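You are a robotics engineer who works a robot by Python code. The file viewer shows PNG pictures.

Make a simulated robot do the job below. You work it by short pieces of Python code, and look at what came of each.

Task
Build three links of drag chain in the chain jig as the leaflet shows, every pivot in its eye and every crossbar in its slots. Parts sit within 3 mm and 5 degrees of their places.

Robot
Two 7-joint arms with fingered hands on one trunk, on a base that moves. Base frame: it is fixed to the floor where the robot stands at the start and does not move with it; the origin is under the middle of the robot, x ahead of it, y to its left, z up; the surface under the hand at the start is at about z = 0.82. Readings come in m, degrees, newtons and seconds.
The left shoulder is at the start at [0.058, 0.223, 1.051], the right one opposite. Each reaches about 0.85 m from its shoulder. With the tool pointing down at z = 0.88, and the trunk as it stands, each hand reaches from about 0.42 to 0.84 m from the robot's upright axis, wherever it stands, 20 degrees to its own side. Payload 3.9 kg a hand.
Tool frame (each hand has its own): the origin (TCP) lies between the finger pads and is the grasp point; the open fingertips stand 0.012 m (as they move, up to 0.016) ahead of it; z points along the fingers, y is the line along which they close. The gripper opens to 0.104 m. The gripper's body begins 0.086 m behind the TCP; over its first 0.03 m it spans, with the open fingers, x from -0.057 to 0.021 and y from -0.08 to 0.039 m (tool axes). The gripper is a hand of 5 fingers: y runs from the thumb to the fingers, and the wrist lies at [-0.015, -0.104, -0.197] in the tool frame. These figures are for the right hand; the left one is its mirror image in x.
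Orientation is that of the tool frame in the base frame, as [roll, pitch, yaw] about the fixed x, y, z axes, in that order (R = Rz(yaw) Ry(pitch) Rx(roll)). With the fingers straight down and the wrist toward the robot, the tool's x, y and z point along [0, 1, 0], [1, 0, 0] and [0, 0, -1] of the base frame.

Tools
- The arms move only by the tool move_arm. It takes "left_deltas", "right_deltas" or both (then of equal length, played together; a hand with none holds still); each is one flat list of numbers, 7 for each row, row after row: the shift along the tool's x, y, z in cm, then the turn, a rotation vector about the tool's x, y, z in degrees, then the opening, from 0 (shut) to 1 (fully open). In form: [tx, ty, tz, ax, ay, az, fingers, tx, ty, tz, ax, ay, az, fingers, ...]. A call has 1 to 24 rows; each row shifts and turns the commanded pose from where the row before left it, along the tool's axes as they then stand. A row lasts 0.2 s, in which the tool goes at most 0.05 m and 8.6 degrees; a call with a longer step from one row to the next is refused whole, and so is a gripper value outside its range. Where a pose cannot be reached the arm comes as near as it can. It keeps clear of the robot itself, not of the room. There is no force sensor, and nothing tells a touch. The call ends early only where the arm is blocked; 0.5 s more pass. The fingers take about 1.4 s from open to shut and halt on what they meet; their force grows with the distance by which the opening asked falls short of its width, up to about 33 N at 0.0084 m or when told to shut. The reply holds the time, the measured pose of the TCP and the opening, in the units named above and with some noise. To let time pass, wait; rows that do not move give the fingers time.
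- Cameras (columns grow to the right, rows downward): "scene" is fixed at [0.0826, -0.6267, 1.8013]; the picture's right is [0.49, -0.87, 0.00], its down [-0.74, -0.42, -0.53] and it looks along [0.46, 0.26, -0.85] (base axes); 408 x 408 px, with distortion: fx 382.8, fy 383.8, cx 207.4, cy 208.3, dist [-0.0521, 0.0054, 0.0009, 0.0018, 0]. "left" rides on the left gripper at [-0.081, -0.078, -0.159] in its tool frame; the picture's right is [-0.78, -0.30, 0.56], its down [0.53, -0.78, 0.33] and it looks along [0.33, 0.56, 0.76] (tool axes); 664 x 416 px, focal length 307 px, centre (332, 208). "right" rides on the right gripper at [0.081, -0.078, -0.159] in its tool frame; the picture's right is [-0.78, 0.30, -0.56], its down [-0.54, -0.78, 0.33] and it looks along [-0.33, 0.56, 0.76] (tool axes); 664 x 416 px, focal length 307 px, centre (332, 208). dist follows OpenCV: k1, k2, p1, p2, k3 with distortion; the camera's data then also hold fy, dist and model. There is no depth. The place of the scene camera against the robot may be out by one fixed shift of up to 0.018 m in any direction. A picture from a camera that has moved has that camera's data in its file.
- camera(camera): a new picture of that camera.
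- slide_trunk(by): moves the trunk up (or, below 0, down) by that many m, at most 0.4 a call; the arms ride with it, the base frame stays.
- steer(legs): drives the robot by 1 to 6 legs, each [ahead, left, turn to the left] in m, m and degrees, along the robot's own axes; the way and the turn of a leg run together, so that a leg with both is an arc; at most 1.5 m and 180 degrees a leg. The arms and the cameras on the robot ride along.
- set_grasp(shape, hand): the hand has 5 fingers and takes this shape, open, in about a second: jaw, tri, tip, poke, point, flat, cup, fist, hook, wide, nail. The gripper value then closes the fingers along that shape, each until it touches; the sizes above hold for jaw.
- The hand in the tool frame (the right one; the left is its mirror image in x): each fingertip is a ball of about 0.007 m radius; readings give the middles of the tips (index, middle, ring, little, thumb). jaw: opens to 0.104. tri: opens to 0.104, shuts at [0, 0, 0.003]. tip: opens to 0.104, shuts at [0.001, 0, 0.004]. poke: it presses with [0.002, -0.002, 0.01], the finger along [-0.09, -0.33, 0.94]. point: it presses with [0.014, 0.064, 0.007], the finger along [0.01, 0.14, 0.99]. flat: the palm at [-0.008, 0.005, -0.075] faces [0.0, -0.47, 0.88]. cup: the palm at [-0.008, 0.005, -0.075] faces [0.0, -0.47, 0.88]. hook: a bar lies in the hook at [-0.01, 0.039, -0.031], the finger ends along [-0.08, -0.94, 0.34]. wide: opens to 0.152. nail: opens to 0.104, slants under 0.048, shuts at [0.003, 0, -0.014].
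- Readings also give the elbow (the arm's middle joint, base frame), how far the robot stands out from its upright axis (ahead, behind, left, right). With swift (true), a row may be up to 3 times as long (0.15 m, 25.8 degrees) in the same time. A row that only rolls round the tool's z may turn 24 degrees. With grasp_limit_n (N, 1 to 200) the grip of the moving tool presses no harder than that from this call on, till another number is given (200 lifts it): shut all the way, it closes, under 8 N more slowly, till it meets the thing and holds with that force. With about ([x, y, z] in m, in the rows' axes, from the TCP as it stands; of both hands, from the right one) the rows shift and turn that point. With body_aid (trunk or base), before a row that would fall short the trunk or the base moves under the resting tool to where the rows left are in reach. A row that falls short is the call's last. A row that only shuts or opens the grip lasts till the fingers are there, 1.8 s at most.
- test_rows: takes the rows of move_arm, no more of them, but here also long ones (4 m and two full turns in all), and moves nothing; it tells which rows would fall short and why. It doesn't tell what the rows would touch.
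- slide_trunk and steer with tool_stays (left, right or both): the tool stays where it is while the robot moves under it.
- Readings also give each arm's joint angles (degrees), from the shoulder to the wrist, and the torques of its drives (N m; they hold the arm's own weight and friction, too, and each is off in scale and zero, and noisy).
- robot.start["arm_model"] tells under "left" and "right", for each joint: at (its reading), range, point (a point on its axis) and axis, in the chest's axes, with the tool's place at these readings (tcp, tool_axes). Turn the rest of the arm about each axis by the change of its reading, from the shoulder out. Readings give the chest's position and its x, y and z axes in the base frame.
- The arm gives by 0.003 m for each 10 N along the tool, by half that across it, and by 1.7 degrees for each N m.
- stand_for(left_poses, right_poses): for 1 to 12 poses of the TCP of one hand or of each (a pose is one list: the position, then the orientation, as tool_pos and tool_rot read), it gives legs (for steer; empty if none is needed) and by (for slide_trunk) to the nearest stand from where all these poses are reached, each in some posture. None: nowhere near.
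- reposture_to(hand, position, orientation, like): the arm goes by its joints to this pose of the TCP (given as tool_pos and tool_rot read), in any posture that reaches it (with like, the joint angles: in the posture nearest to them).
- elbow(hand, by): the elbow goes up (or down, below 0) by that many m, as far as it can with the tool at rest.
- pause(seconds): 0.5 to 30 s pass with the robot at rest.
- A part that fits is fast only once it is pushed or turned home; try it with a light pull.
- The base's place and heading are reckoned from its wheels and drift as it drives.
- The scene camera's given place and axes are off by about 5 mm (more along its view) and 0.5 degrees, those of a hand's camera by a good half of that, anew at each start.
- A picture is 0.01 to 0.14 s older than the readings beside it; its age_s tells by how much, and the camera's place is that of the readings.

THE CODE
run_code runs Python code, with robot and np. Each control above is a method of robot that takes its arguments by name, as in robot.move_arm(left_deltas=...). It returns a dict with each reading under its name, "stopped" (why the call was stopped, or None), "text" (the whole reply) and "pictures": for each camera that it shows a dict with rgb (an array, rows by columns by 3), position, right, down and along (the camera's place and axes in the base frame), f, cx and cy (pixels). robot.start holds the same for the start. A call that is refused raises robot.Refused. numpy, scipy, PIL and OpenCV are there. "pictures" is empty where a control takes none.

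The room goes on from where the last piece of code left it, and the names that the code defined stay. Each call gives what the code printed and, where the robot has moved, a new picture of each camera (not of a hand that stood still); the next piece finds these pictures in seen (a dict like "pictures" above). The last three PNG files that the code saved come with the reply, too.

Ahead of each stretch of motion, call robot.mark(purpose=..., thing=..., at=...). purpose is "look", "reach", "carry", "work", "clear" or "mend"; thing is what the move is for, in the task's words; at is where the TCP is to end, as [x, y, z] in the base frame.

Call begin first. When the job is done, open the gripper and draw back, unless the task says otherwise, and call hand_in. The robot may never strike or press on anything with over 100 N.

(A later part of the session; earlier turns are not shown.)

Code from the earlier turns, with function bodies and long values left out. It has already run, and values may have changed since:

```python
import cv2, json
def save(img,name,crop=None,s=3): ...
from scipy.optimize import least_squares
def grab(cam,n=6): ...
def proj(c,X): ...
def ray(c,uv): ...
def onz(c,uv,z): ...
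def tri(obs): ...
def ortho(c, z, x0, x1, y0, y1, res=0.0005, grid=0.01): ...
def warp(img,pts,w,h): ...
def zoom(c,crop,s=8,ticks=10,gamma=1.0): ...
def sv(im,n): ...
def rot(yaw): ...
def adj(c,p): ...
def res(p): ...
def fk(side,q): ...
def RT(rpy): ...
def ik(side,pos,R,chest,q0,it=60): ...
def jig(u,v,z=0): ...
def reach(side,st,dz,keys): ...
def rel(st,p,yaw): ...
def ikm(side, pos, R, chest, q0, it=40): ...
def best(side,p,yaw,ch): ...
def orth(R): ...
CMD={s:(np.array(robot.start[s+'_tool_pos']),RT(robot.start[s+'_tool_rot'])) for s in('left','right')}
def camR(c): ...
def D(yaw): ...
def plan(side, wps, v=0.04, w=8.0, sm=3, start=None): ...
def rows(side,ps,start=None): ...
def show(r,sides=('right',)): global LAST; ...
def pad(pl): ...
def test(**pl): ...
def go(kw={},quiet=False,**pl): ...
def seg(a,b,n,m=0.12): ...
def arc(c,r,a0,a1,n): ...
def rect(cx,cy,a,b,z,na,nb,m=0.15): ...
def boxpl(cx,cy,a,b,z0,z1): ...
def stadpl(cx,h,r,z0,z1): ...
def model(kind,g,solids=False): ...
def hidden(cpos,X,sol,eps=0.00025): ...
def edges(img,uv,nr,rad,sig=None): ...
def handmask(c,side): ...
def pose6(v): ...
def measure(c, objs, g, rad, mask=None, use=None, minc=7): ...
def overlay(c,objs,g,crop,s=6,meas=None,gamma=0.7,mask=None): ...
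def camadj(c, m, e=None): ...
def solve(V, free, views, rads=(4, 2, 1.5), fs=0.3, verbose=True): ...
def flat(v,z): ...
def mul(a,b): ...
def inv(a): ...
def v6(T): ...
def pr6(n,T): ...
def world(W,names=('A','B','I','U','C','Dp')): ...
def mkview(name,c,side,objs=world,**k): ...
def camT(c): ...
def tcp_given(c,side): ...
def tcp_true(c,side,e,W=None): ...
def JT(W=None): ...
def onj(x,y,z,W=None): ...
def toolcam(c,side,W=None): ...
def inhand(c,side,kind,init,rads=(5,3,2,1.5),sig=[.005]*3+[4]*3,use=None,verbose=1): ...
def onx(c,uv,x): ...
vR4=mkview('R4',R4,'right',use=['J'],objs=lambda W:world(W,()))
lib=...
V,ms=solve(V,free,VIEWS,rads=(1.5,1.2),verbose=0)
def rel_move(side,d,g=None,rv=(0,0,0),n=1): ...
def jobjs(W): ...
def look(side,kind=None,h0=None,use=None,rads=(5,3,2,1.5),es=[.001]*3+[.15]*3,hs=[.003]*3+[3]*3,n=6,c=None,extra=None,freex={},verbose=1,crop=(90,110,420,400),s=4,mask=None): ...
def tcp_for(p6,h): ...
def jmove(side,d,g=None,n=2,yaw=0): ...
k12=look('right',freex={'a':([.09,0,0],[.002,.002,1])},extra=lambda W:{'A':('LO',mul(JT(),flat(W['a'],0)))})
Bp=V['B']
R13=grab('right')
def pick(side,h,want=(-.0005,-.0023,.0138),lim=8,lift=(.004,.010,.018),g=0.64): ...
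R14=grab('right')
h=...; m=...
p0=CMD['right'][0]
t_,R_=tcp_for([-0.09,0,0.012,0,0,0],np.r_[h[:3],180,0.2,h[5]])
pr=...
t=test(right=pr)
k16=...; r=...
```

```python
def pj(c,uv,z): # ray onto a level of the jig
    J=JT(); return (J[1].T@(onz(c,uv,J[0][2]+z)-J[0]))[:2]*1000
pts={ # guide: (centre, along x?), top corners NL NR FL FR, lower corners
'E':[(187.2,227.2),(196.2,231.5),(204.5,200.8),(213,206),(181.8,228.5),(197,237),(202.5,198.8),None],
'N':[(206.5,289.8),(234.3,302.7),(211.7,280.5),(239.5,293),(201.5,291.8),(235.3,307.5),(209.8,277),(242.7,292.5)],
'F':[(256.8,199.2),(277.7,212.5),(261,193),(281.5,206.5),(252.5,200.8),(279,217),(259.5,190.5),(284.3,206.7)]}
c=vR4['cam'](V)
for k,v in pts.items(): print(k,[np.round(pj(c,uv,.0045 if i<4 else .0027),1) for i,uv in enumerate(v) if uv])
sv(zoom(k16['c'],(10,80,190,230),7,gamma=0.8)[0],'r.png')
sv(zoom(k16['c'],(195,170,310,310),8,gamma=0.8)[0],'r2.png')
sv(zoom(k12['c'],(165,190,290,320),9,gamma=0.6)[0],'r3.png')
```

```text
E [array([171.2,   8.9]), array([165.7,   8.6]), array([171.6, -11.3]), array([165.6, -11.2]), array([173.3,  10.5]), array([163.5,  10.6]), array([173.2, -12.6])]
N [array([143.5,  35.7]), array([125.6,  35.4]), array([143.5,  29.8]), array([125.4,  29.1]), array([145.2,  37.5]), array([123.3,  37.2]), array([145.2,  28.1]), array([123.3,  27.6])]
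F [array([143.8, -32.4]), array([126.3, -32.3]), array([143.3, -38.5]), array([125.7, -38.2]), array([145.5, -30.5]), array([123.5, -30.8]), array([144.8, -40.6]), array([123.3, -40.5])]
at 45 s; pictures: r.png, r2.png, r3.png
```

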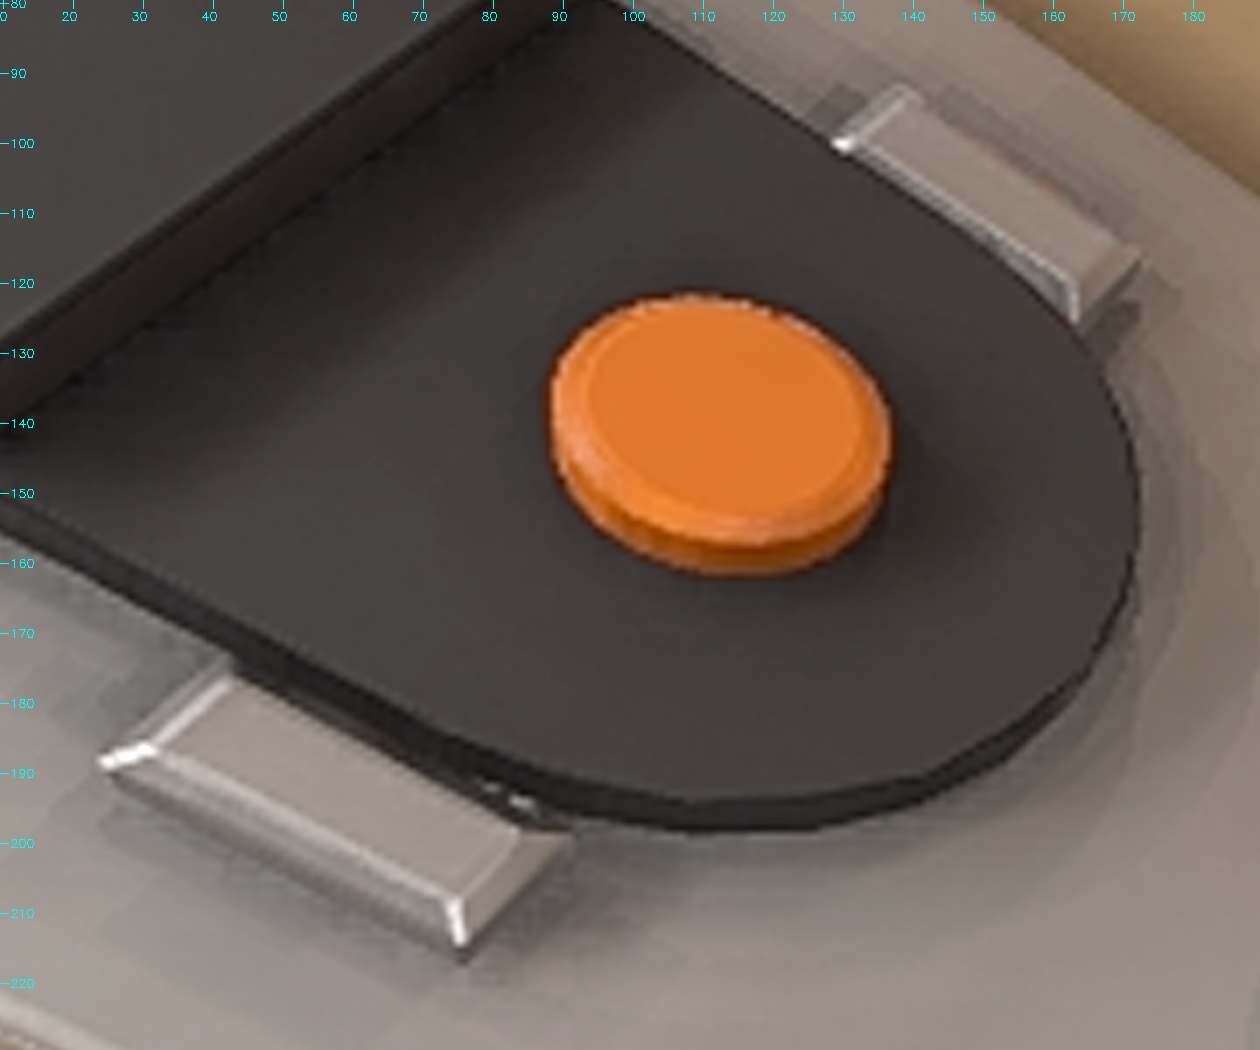

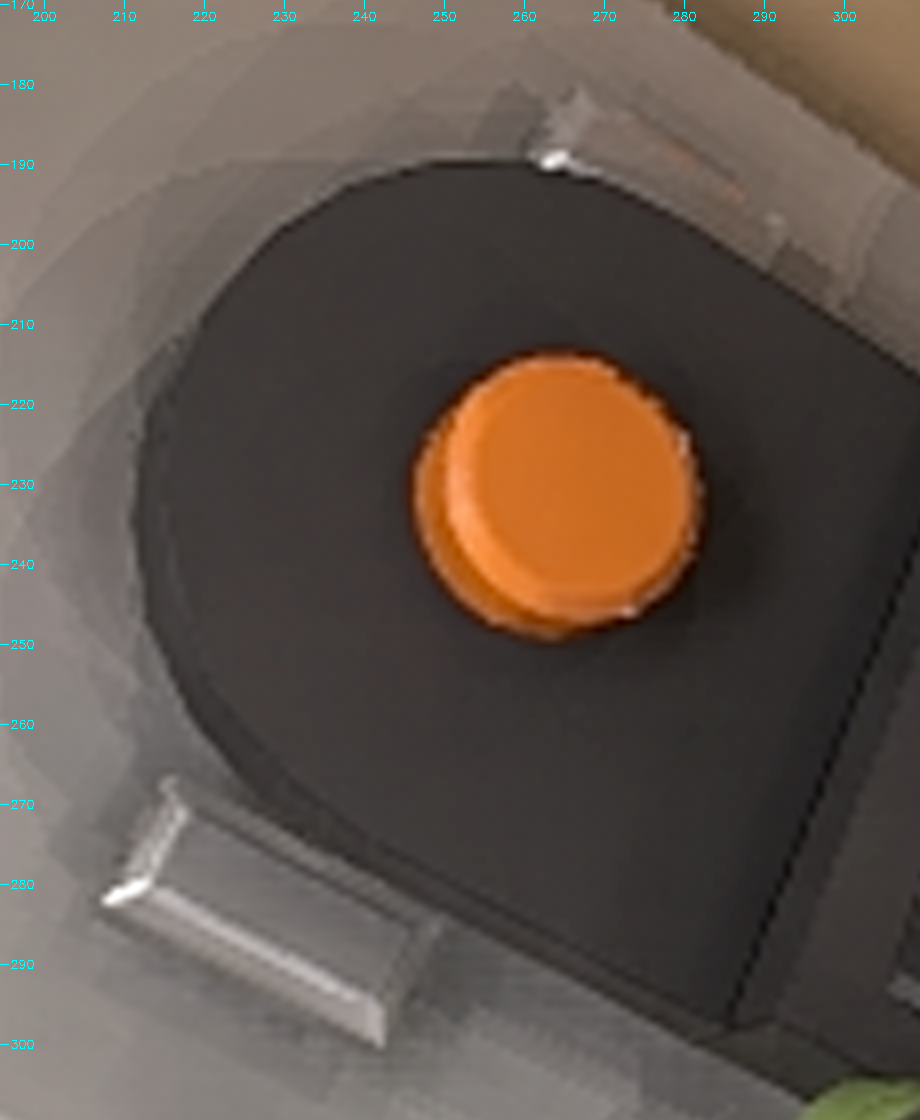

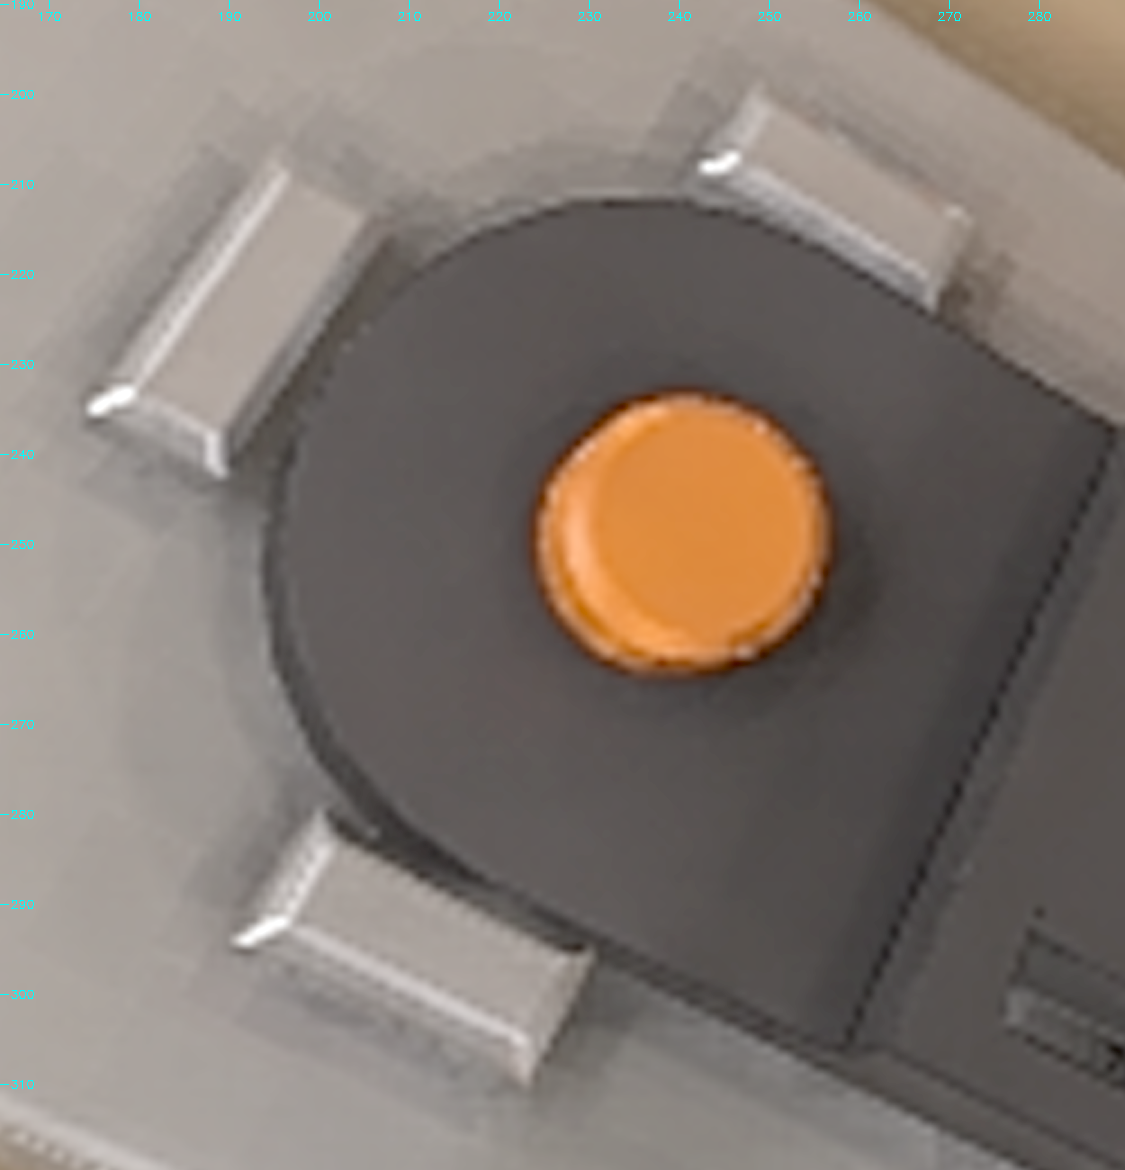

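```python
lib=lib.replace("[(s*g['gu'],0,g['gb'],g['ga']) for s in(1,-1)]","[(s*g['gu'],0,g['gb'],g['ga']+.001) for s in(1,-1)]"); exec(lib)
V.update(ga=.011,gv=.034,gu=.169)
def gc_(cx,cy,code,low,end=False):
    a,b=(.005,.012) if end else (.011,.005); c_=0.0003 if low else .002
    return [cx+(a-c_)*(1 if code[1]=='L' else -1),cy+(b-c_)*(1 if code[0]=='N' else -1),.0028 if low else .0045]
P16=[(gc_(.045,.034,k,l),uv) for k,l,uv in [('NL',0,(31.7,186.7)),('NR',0,(74.8,208)),('FL',0,(43,176.3)),('FR',0,(84,198.3)),('NL',1,(24.2,189)),('NR',1,(75.2,214.8)),('FR',1,(91.3,199.5))]]
P16+=[(gc_(.045,-.034,k,l),uv) for k,l,uv in [('NL',0,(131.3,99.8)),('NR',0,(162.7,120.3)),('FL',0,(139.5,94)),('FR',0,(169.5,114.5)),('FL',1,(138.5,91.3)),('FR',1,(172.8,116.7))]]
P16+=[(gc_(-.045,.034,k,l),uv) for k,l,uv in [('NL',0,(213,280)),('NR',0,(241,294.7)),('FL',0,(217.7,271)),('NL',1,(207.5,282.3)),('NR',1,(242,300)),('FL',1,(215.5,267)),('FR',1,(250,284.7))]]
P16+=[(gc_(-.045,-.034,k,l),uv) for k,l,uv in [('NL',0,(265.3,189)),('FL',1,(267,181)),('FR',1,(292,197))]]
P12=[(gc_(.169,0,k,l,1),uv) for k,l,uv in [('NL',0,(179.3,233.2)),('NR',0,(188.3,237.8)),('FL',0,(196.8,209)),('FR',0,(204.7,213.7)),('NL',1,(174.3,235.3)),('NR',1,(188.7,242.3)),('FL',1,(195.3,206.8))]]
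P12+=[(gc_(.135,.034,k,l),uv) for k,l,uv in [('NL',0,(196.3,292)),('NR',0,(223,305.5)),('FL',0,(201.5,283)),('FR',0,(227.3,296.5)),('NL',1,(190.8,294.3)),('NR',1,(223,309.8)),('FL',1,(200.2,280)),('FR',1,(230.2,295.5))]]
P12+=[(gc_(.135,-.034,k,l),uv) for k,l,uv in [('NL',0,(246.3,207)),('NR',0,(267.3,220.3)),('FL',0,(250,201.5)),('NL',1,(242.5,208.3)),('FL',1,(249,199.5)),('FR',1,(272,213.5))]]
def ptfit(c,PP,side='right'):
    J=JT(); X=np.array([p[0] for p in PP])@J[1].T+J[0]; uv=np.array([p[1] for p in PP])
    s=least_squares(lambda e:np.r_[((proj(camadj(c,V['m'+side],e),X)-uv)/0.4).ravel(),e/np.array([.001]*3+[.12]*3)],np.zeros(6),x_scale=[.001]*3+[.1]*3)
    print('e',np.round(s.x*([1000]*3+[1]*3),2),'rms px',np.sqrt(np.mean((s.fun[:-6]*.4)**2)).round(2)); return s.x
for k,PP in ((k12,P12),(k16,P16)):
    e=ptfit(k['c'],PP); cc=camadj(k['c'],V['mright'],e); W=dict(V); W['a']=np.array([.09,0,0,0,0,0.])
    W,m=solve(W,{'a':(W['a'],[.002,.002,.002,.1,.1,1])},[dict(cam=lambda W:cc,objs=lambda W:{'J':('J',JT()),'A':('LO',mul(JT(),pose6(W['a'])))},use=['A'],mask=handmask(k['c'],'right'))])
T16=tcp_true(k16['c'],'right',e); pr6('held in jig',mul(inv(JT()),mul(T16,pose6(k16['H']))))
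```

```text
e [-0.97  0.82  1.2  -0.09 -0.01  0.13] rms px 0.38
None {'A': (211, 0.2)}
a [89.32  0.78  1.52 -0.02 -0.    0.71] +- [0.09 0.11 0.25 0.1  0.1  0.11]
e [-0.41  1.51  0.52  0.02  0.17  0.1 ] rms px 0.55
None {'A': (152, 0.15)}
a [88.61  0.78  0.53 -0.01 -0.02  0.7 ] +- [0.08 0.12 0.19 0.09 0.09 0.11]
held in jig [-90.94   1.97   8.33   0.17  -0.15   0.65]
at 45 s; pictures: none, as the robot has not moved
```

```python
CMD['right']=T16
a=jmove('right',[0.0002,-0.0018,-0.002],n=1,yaw=-0.55); p,R=a[-1][:2]
a+=[(p+[0,0,-z],R,0) for z in(.0025,.005,.0072)]
r=go(right=a)
k17=look('right','LO',k16['H'],freex={'a':([.089,.0008,.7],[.0003,.0003,.2])},extra=lambda W:{'A':('LO',mul(JT(),flat(W['a'],0)))},crop=(20,40,420,416),s=3,rads=(4,2,1.5))
```

```text
t 46.1 stopped None
right [0.4466, -0.3408, 0.8469] [180.0, 0.6, 72.9] err mm [1.3 1.2 5. ] deg [0.  0.1 0.1] gap 0.05
  q [-34.2, 105.2, 36.8, 130.4, 55.8, -66.2, 79.1] tq [6.99, 7.52, 5.2, -1.91, -0.64, -0.15, -0.05]
  tips [[0.0082, 0.0302, 0.0039], [-0.0089, 0.0311, 0.0038], [-0.0249, -0.0043, -0.0661], [-0.0372, -0.0062, -0.0703], [-0.0003, -0.0348, 0.0037]]
None {'J': (263, 0.48), 'A': (145, 0.13), 'H': (177, 0.18)}
e [-1.9   0.65  0.77 -0.04  0.29 -0.09] +- [0.27 0.26 0.12 0.07 0.08 0.04]
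a [88.94 -0.03  0.95] +- [0.08 0.09 0.09]
H [ -0.57  -1.55  13.82 180.13  -1.29   0.07] +- [0.09 0.16 0.25 0.29 0.34 0.2 ]
tcp [ 446.51 -341.92  845.44  179.96    0.95   72.95]
held in jig [-90.63  -0.95   2.99   0.09   2.24   0.29]
at 46 s; pictures: scene, right, r.png
```

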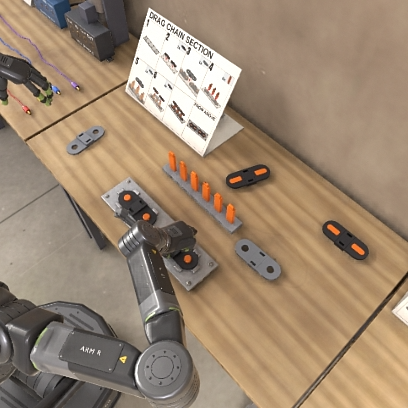

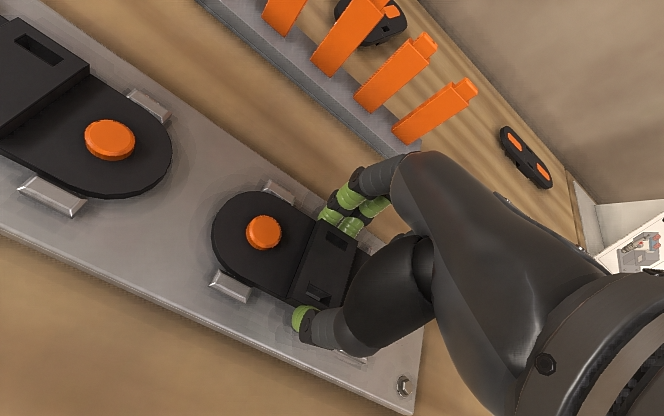

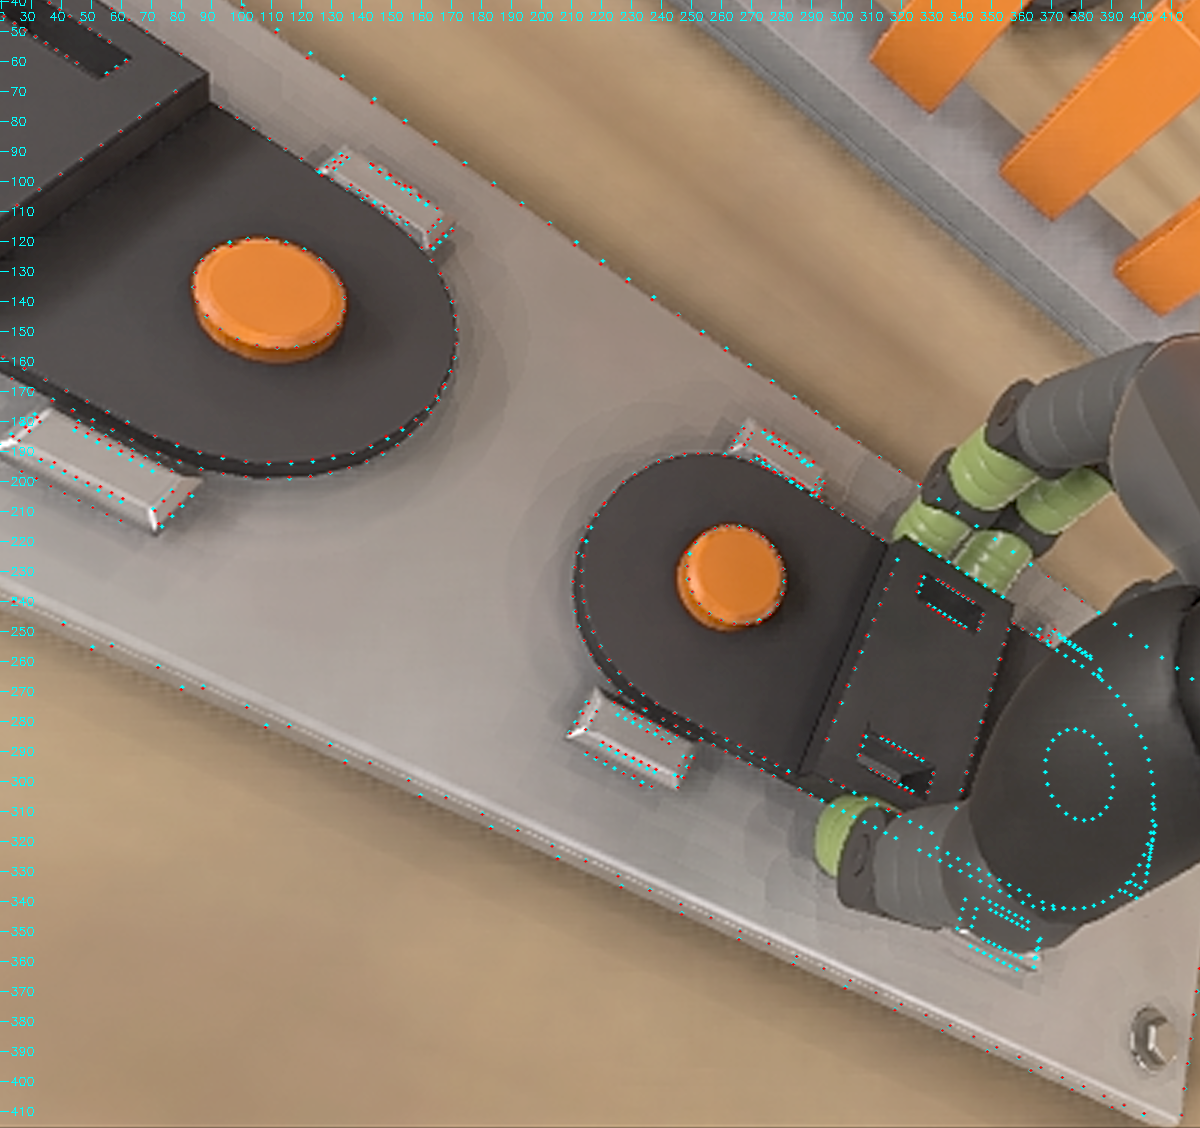

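```python
S17=grab('scene',16)
W=dict(V); W['b_']=np.array([-.0906,-.001,.003,0,2.2,.3]); W['ms']=V['mscene'].copy()
mk=np.ones((408,408),np.uint8); cv2.fillPoly(mk,[np.array([(170,262),(186,243),(200,235),(225,262),(190,296)],np.int32)],0)
ob=lambda W:{'J':('J',JT()),'B':('LO',mul(JT(),pose6(W['b_'])))}
v=dict(cam=lambda W:camadj(S17,W['ms']),objs=ob,mask=mk)
W,m=solve(W,{'b_':(W['b_'],[.002,.002,.0003,.1,.2,.1]),'ms':(W['ms'],[.001]*3+[.01]*3)},[v],rads=(2,1.5))
sv(overlay(v['cam'](W),ob(W),W,(160,225,225,295),16,m[0]),'s.png')
sv(zoom(S17,(160,225,225,295),16,gamma=.7)[0],'s2.png')
sv(zoom(k17['c'],(195,170,430,416),5,gamma=0.7)[0],'r2.png')
```

```text
None {'J': (175, 0.44), 'B': (117, 0.26)}
b_ [-92.73  -0.61   2.99  -0.     2.18   0.3 ] +- [0.41 0.38 0.3  0.1  0.2  0.1 ]
ms [11.06  6.74 13.3  -0.24  0.18 -0.55] +- [0.3  0.32 0.97 0.01 0.01 0.01]
at 46 s; pictures: s.png, s2.png, r2.png
```

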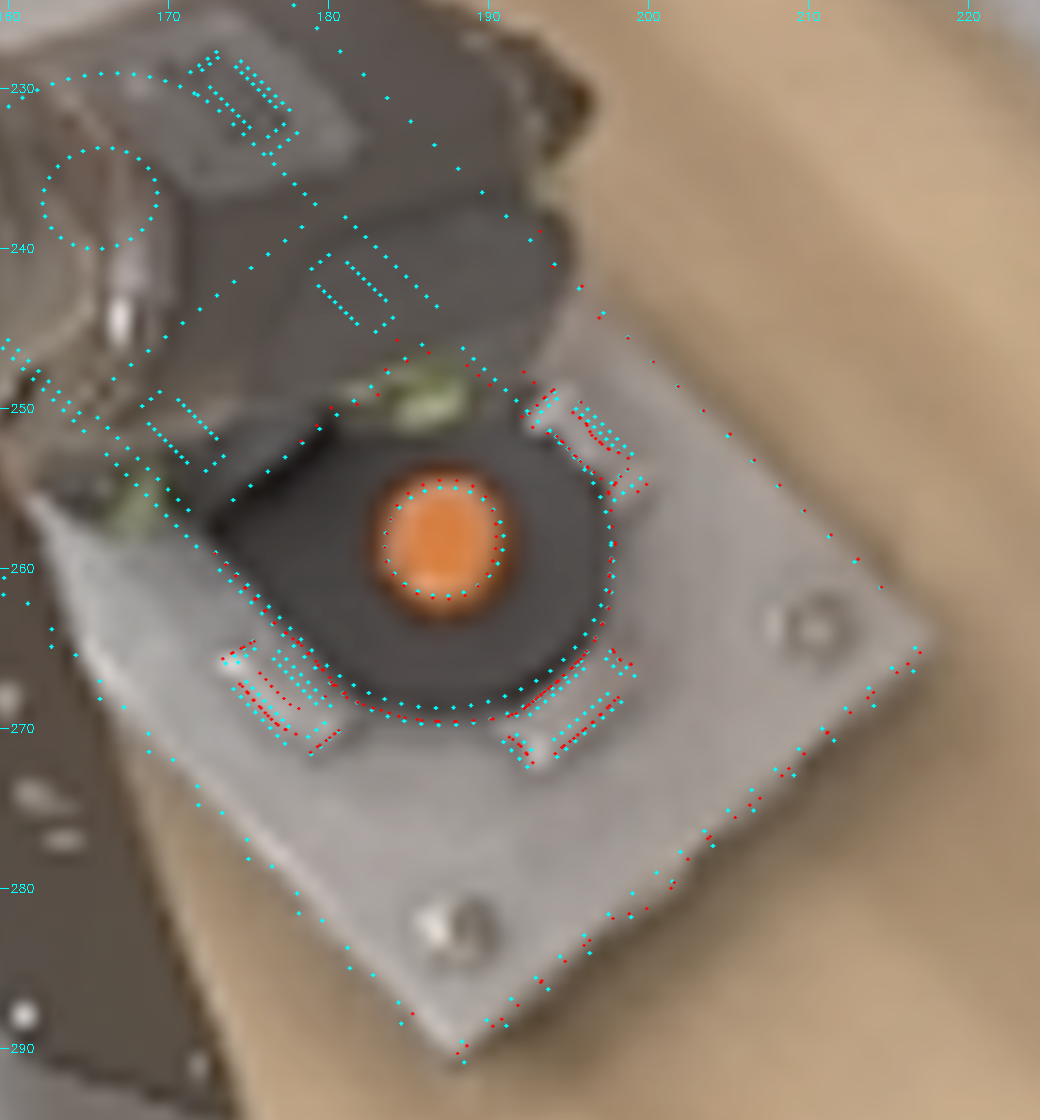

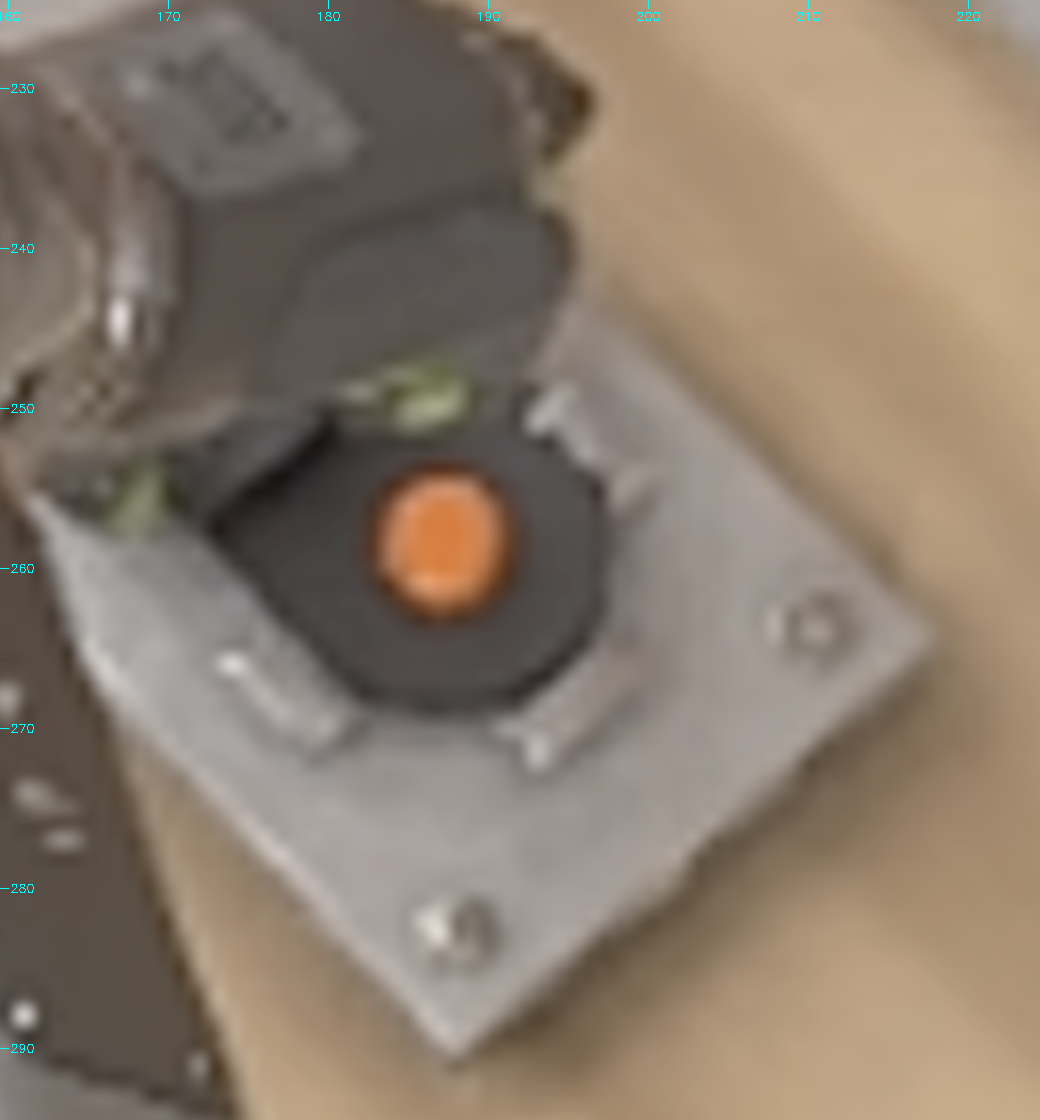

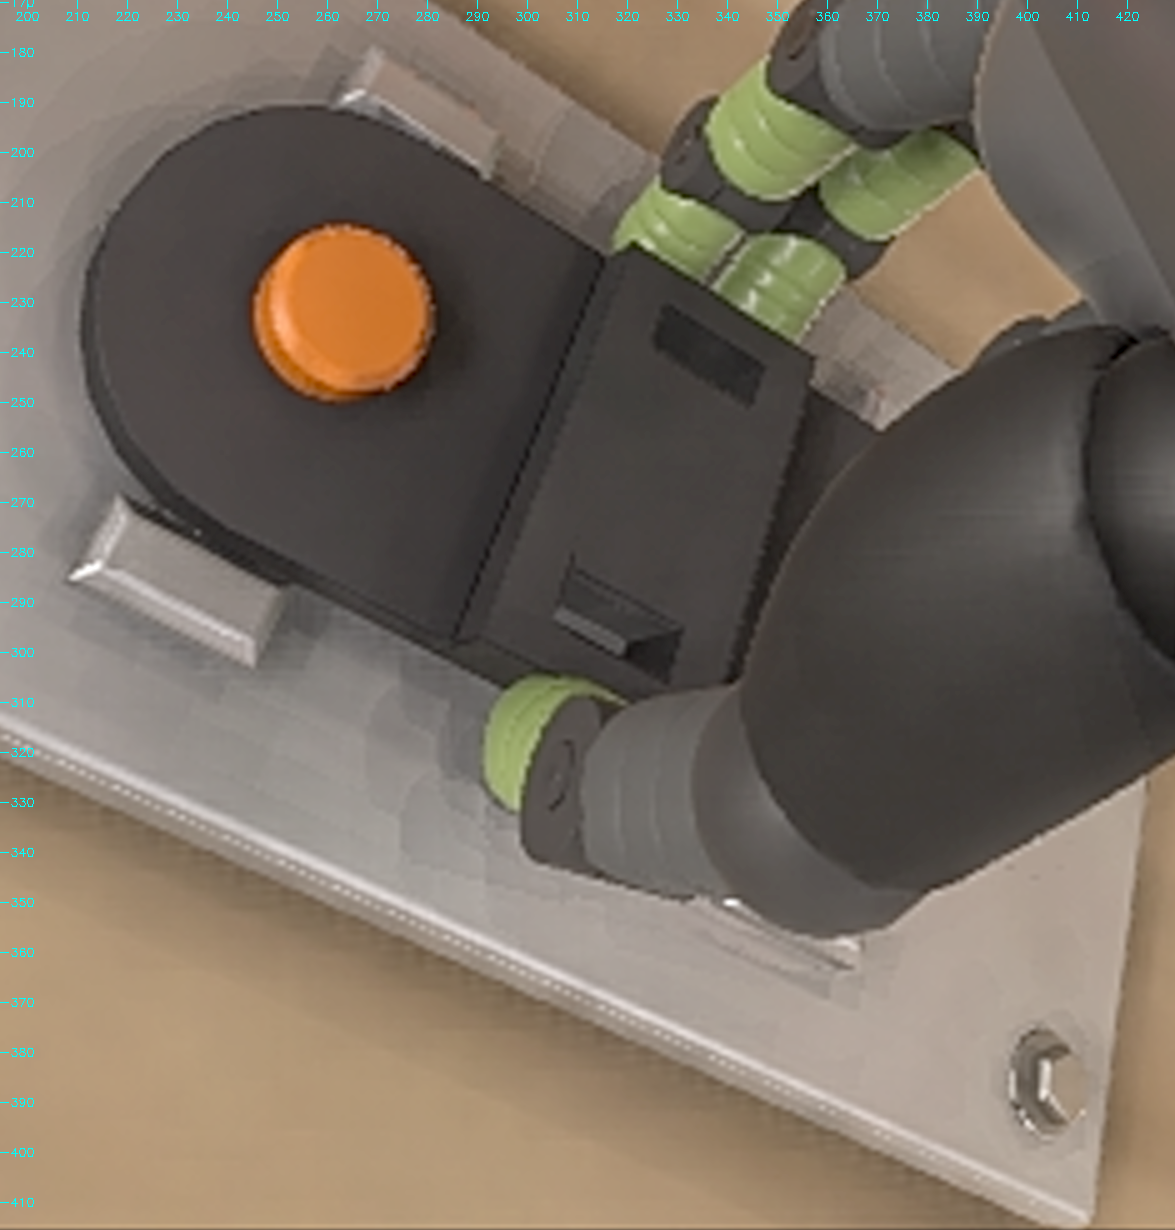

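```python
robot.mark(purpose='mend',thing='second lower outer plate',at=onj(-.09,0,.014).tolist())
a=jmove('right',[0.0005,0.0002,0.003],n=1); p,R=a[-1][:2]; d=JT()[1]@np.array([.0013,.0003,0])
a+=[(p+d,R,0),(p+d-[0,0,.0012],R,0),(p+d-[0,0,.0025],R,0)]
r=go(right=a)
exA=lambda W:{'A':('LO',mul(JT(),flat(W['a'],0)))}
k18=look('right','LO',k17['H'],freex={'a':([.089,.0005,.7],[.0003,.0003,.2])},extra=exA,crop=(20,40,420,416),s=3,rads=(4,2,1.5))
```

```text
t 47.5 stopped None
right [0.4461, -0.3399, 0.8436] [-179.9, 0.6, 72.8] err mm [-0.5  0.2 -2.3] deg [ 0.4  0.  -0.2] gap 0.0498
  q [-34.5, 105.8, 36.8, 130.5, 55.7, -66.2, 79.9] tq [8.53, 7.88, 6.61, -1.09, -0.7, 0.11, 0.07]
  tips [[0.0103, 0.0311, 0.0043], [-0.0089, 0.0311, 0.0038], [-0.0249, -0.0043, -0.0661], [-0.0372, -0.0062, -0.0703], [-0.0003, -0.0348, 0.0037]]
None {'J': (229, 0.42), 'A': (146, 0.13), 'H': (166, 0.21)}
e [-0.87  0.29  0.83  0.02 -0.01 -0.18] +- [0.27 0.29 0.16 0.08 0.08 0.05]
a [88.6  -0.88  0.98] +- [0.08 0.09 0.09]
H [ -0.37  -1.86  14.03 180.11   0.24  -0.01] +- [0.12 0.18 0.28 0.31 0.36 0.21]
tcp [ 448.13 -340.97  842.73 -179.84    0.68   73.01]
held in jig [-88.98  -1.85   0.07   0.27   0.43   0.43]
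at 47 s; pictures: scene, r.png
```

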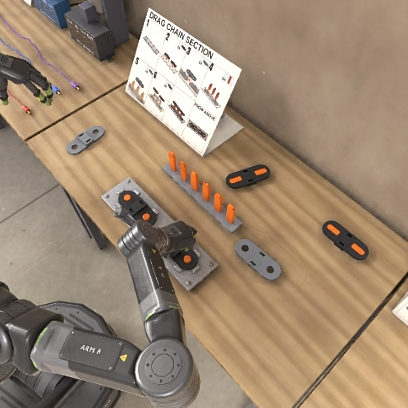

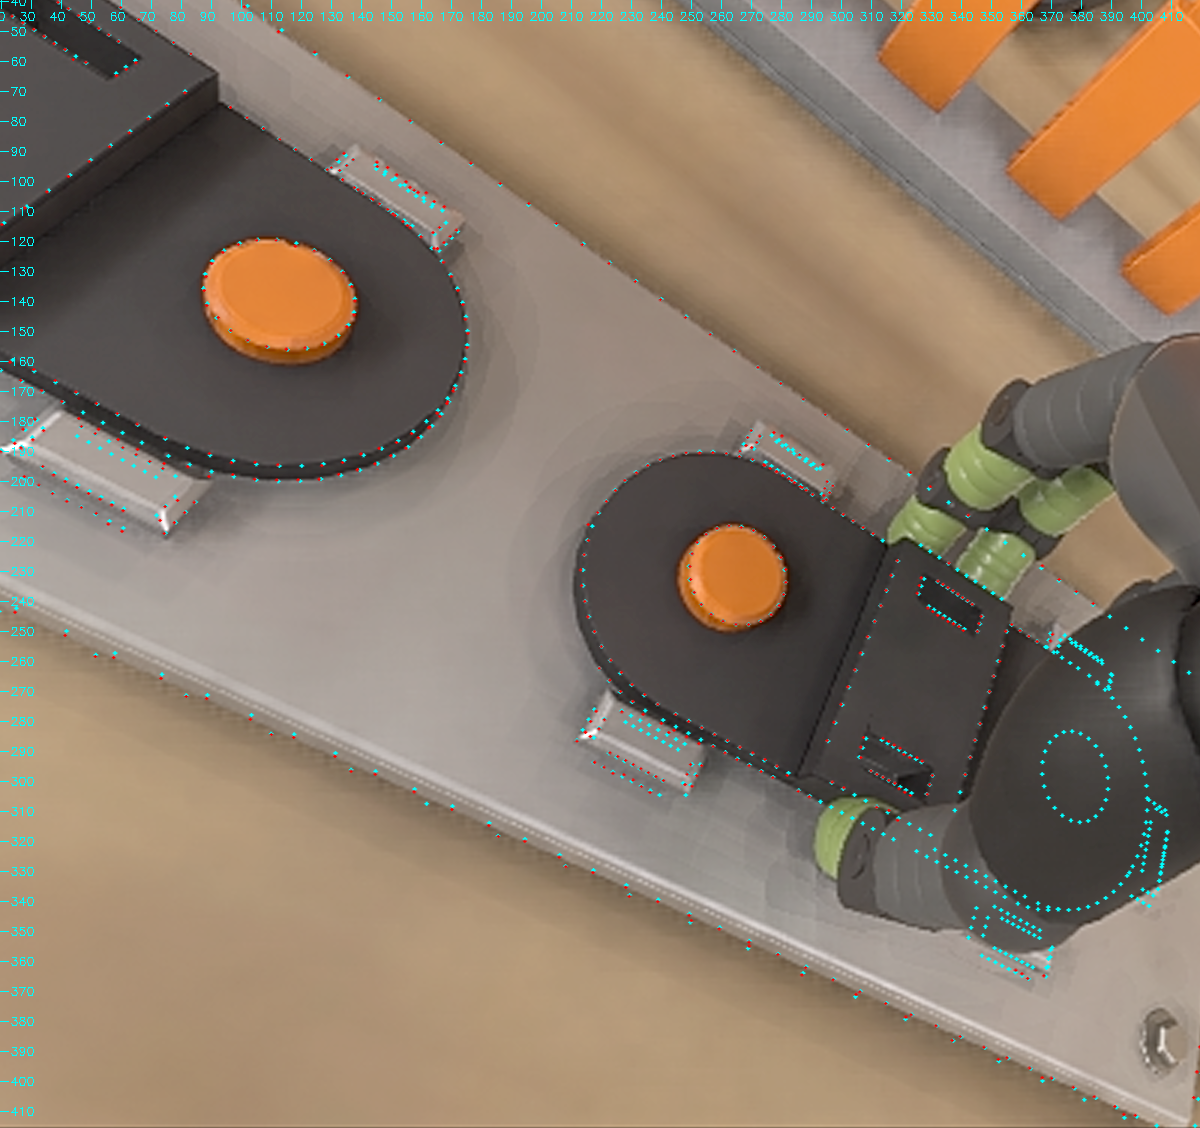

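```python
def both(c,a0,b0,rads=(4,2,1.5),more=None,crop=(20,40,420,416),s=3):
    # both lower plates flat on the jig; the camera is fitted on the plates alone
    return look('right',c=c,freex={'a':(a0,[.0001,.0001,.05]),'b_':(b0,[.003,.003,2])},extra=lambda W:{'A':('LO',mul(JT(),flat(W['a'],0))),'B':('LO',mul(JT(),flat(W['b_'],0)))},use=['A','B'],es=[.002]*3+[.12]*3,rads=rads,crop=crop,s=s)
k=both(k18['c'],[.089,.0005,.7],[-.089,0,0])
robot.mark(purpose='work',thing='second lower outer plate',at=onj(-.09,0,.014).tolist())
r=go(right=jmove('right',[-0.0018,0,0],n=2))
k19=both(grab('right'),[.089,.0005,.7],[-.09,0,0])
```

```text
None {'A': (148, 0.13), 'B': (179, 0.23)}
e [-1.52  1.72 -0.49 -0.02 -0.02  0.03] +- [0.33 0.32 0.2  0.1  0.09 0.07]
a [89.    0.49  0.71] +- [0.1  0.1  0.05]
b_ [-88.66   0.36   0.26] +- [0.15 0.26 0.16]
tcp [ 446.11 -340.07  842.79 -179.88    0.56   72.84]
t 48.7 stopped None
right [0.4464, -0.3421, 0.8434] [-179.9, 0.6, 72.8] err mm [ 0.8 -0.3  0.6] deg [-0. -0. -0.] gap 0.0498
  q [-34.4, 105.4, 36.6, 130.4, 55.6, -66.0, 79.5] tq [8.51, 8.01, 6.27, -1.59, -0.7, -0.01, 0.02]
  tips [[0.0103, 0.0311, 0.0043], [-0.0089, 0.0311, 0.0038], [-0.0249, -0.0043, -0.0661], [-0.0372, -0.0062, -0.0703], [-0.0003, -0.0348, 0.0037]]
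None {'A': (146, 0.13), 'B': (177, 0.24)}
e [-0.69  1.27  1.05 -0.03  0.01  0.  ] +- [0.33 0.32 0.2  0.1  0.09 0.07]
a [89.   0.5  0.7] +- [0.1  0.1  0.05]
b_ [-90.18   0.2    0.1 ] +- [0.15 0.27 0.16]
tcp [ 445.98 -341.69  842.66 -179.91    0.49   72.85]
at 49 s; pictures: scene, r.png
```

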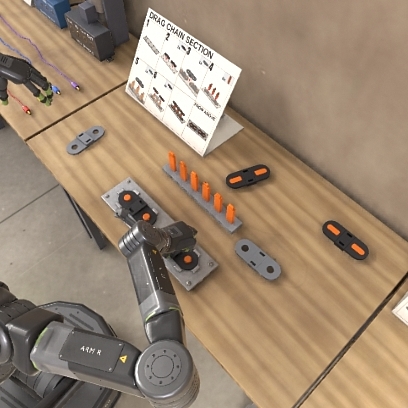

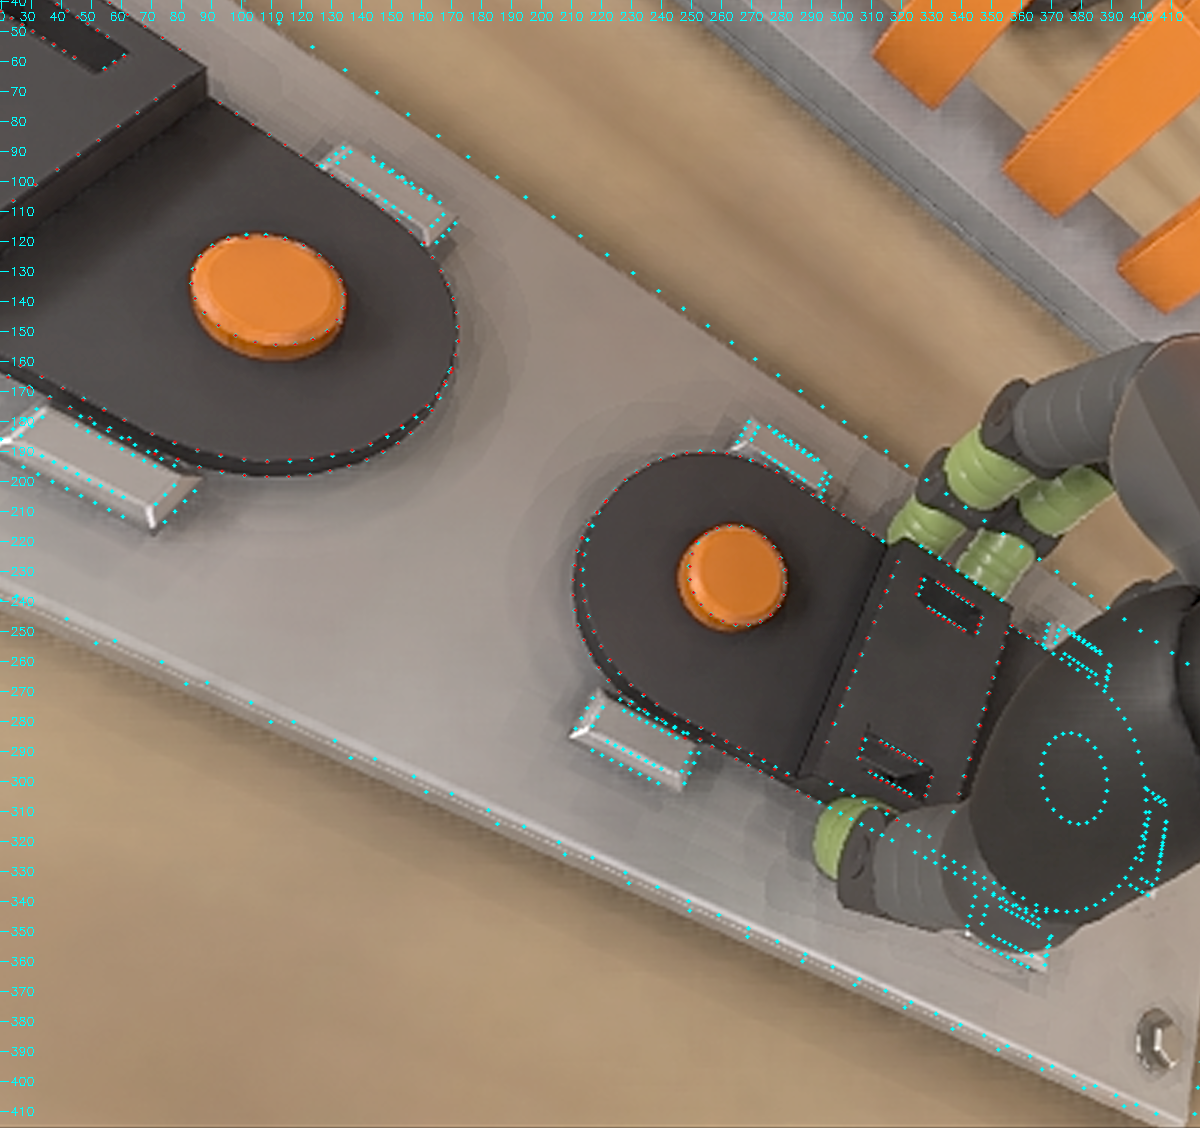

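```python
p,R=CMD['right']
robot.mark(purpose='clear',thing='second lower outer plate',at=(p+[0,0,0.035]).tolist())
r=go(right=[(p+[0,0,.0005],R,0.64)]+[(p+[0,0,z],R,0.68) for z in(.006,.018,.032)])
k20=both(grab('right'),[.089,.0005,.7],[-.09,0,0])
Ip=V['I']; tg=np.array([Ip[0],Ip[1],0.838]); p0=CMD['right'][0]
robot.mark(purpose='reach',thing='lower inner plate',at=[Ip[0],Ip[1],0.832])
r=go(right=plan('right',[(tg+[-0.005,0.015,0.04],D(Ip[2]),0.7),(tg+[0,0,0.022],D(Ip[2]),0.7,0.02),(tg,D(Ip[2]),0.7,0.015)],v=0.04))
R21=grab('right'); S21=grab('scene',16); pr6('given',tcp_given(R21,'right'))
h,m=inhand(R21,'right','LI',[0,0,.019,180,0,0],rads=(8,5,3,2,1.5))
sv(overlay(toolcam(R21,'right'),{'H':('LI',pose6(h))},V,(190,150,400,380),5,m),'r2.png')
```

```text
t 50.8 stopped None
right [0.4472, -0.3426, 0.876] [-179.8, 0.5, 72.8] err mm [ 1.2 -0.9  1.3] deg [ 0.   0.1 -0.1] gap 0.071
  q [-29.4, 105.1, 38.3, 130.0, 61.8, -69.2, 75.5] tq [8.93, 9.27, 6.91, -1.58, -0.58, 0.08, 0.05]
  tips [[0.0091, 0.042, 0.0045], [-0.0075, 0.0433, 0.0033], [-0.0252, -0.0064, -0.0562], [-0.0359, -0.0074, -0.0626], [0.0001, -0.0442, 0.003]]
None {'A': (153, 0.14), 'B': (210, 0.19)}
e [-0.3   1.48  0.6  -0.04 -0.01 -0.  ] +- [0.38 0.38 0.21 0.1  0.09 0.08]
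a [89.   0.5  0.7] +- [0.1  0.1  0.05]
b_ [-90.18   0.25   0.47] +- [0.15 0.26 0.13]
tcp [ 446.53 -342.54  874.39 -179.75    0.52   72.82]
t 53.7 stopped None
right [0.5319, -0.545, 0.8399] [179.9, 0.3, 75.3] err mm [1.3 1.  1.9] deg [-0.3 -0.  -0.2] gap 0.0725
  q [-34.6, 102.3, 33.2, 88.9, 81.4, -44.5, 29.3] tq [10.3, 11.43, 7.67, -1.6, -0.31, 0.51, 0.11]
  tips [[0.0086, 0.043, 0.0041], [-0.0084, 0.0439, 0.0037], [-0.0247, -0.0065, -0.0554], [-0.0359, -0.0074, -0.0626], [0.0001, -0.0442, 0.003]]
given [ 530.02 -545.37  840.21  179.78    0.15   75.39]
None {'H': (176, 0.16)}
H [ -0.87  -0.03  22.04 180.08   0.38  -0.26] +- [0.14 0.19 0.3  0.29 0.43 0.23]
at 54 s; pictures: scene, right, r.png, r2.png
```

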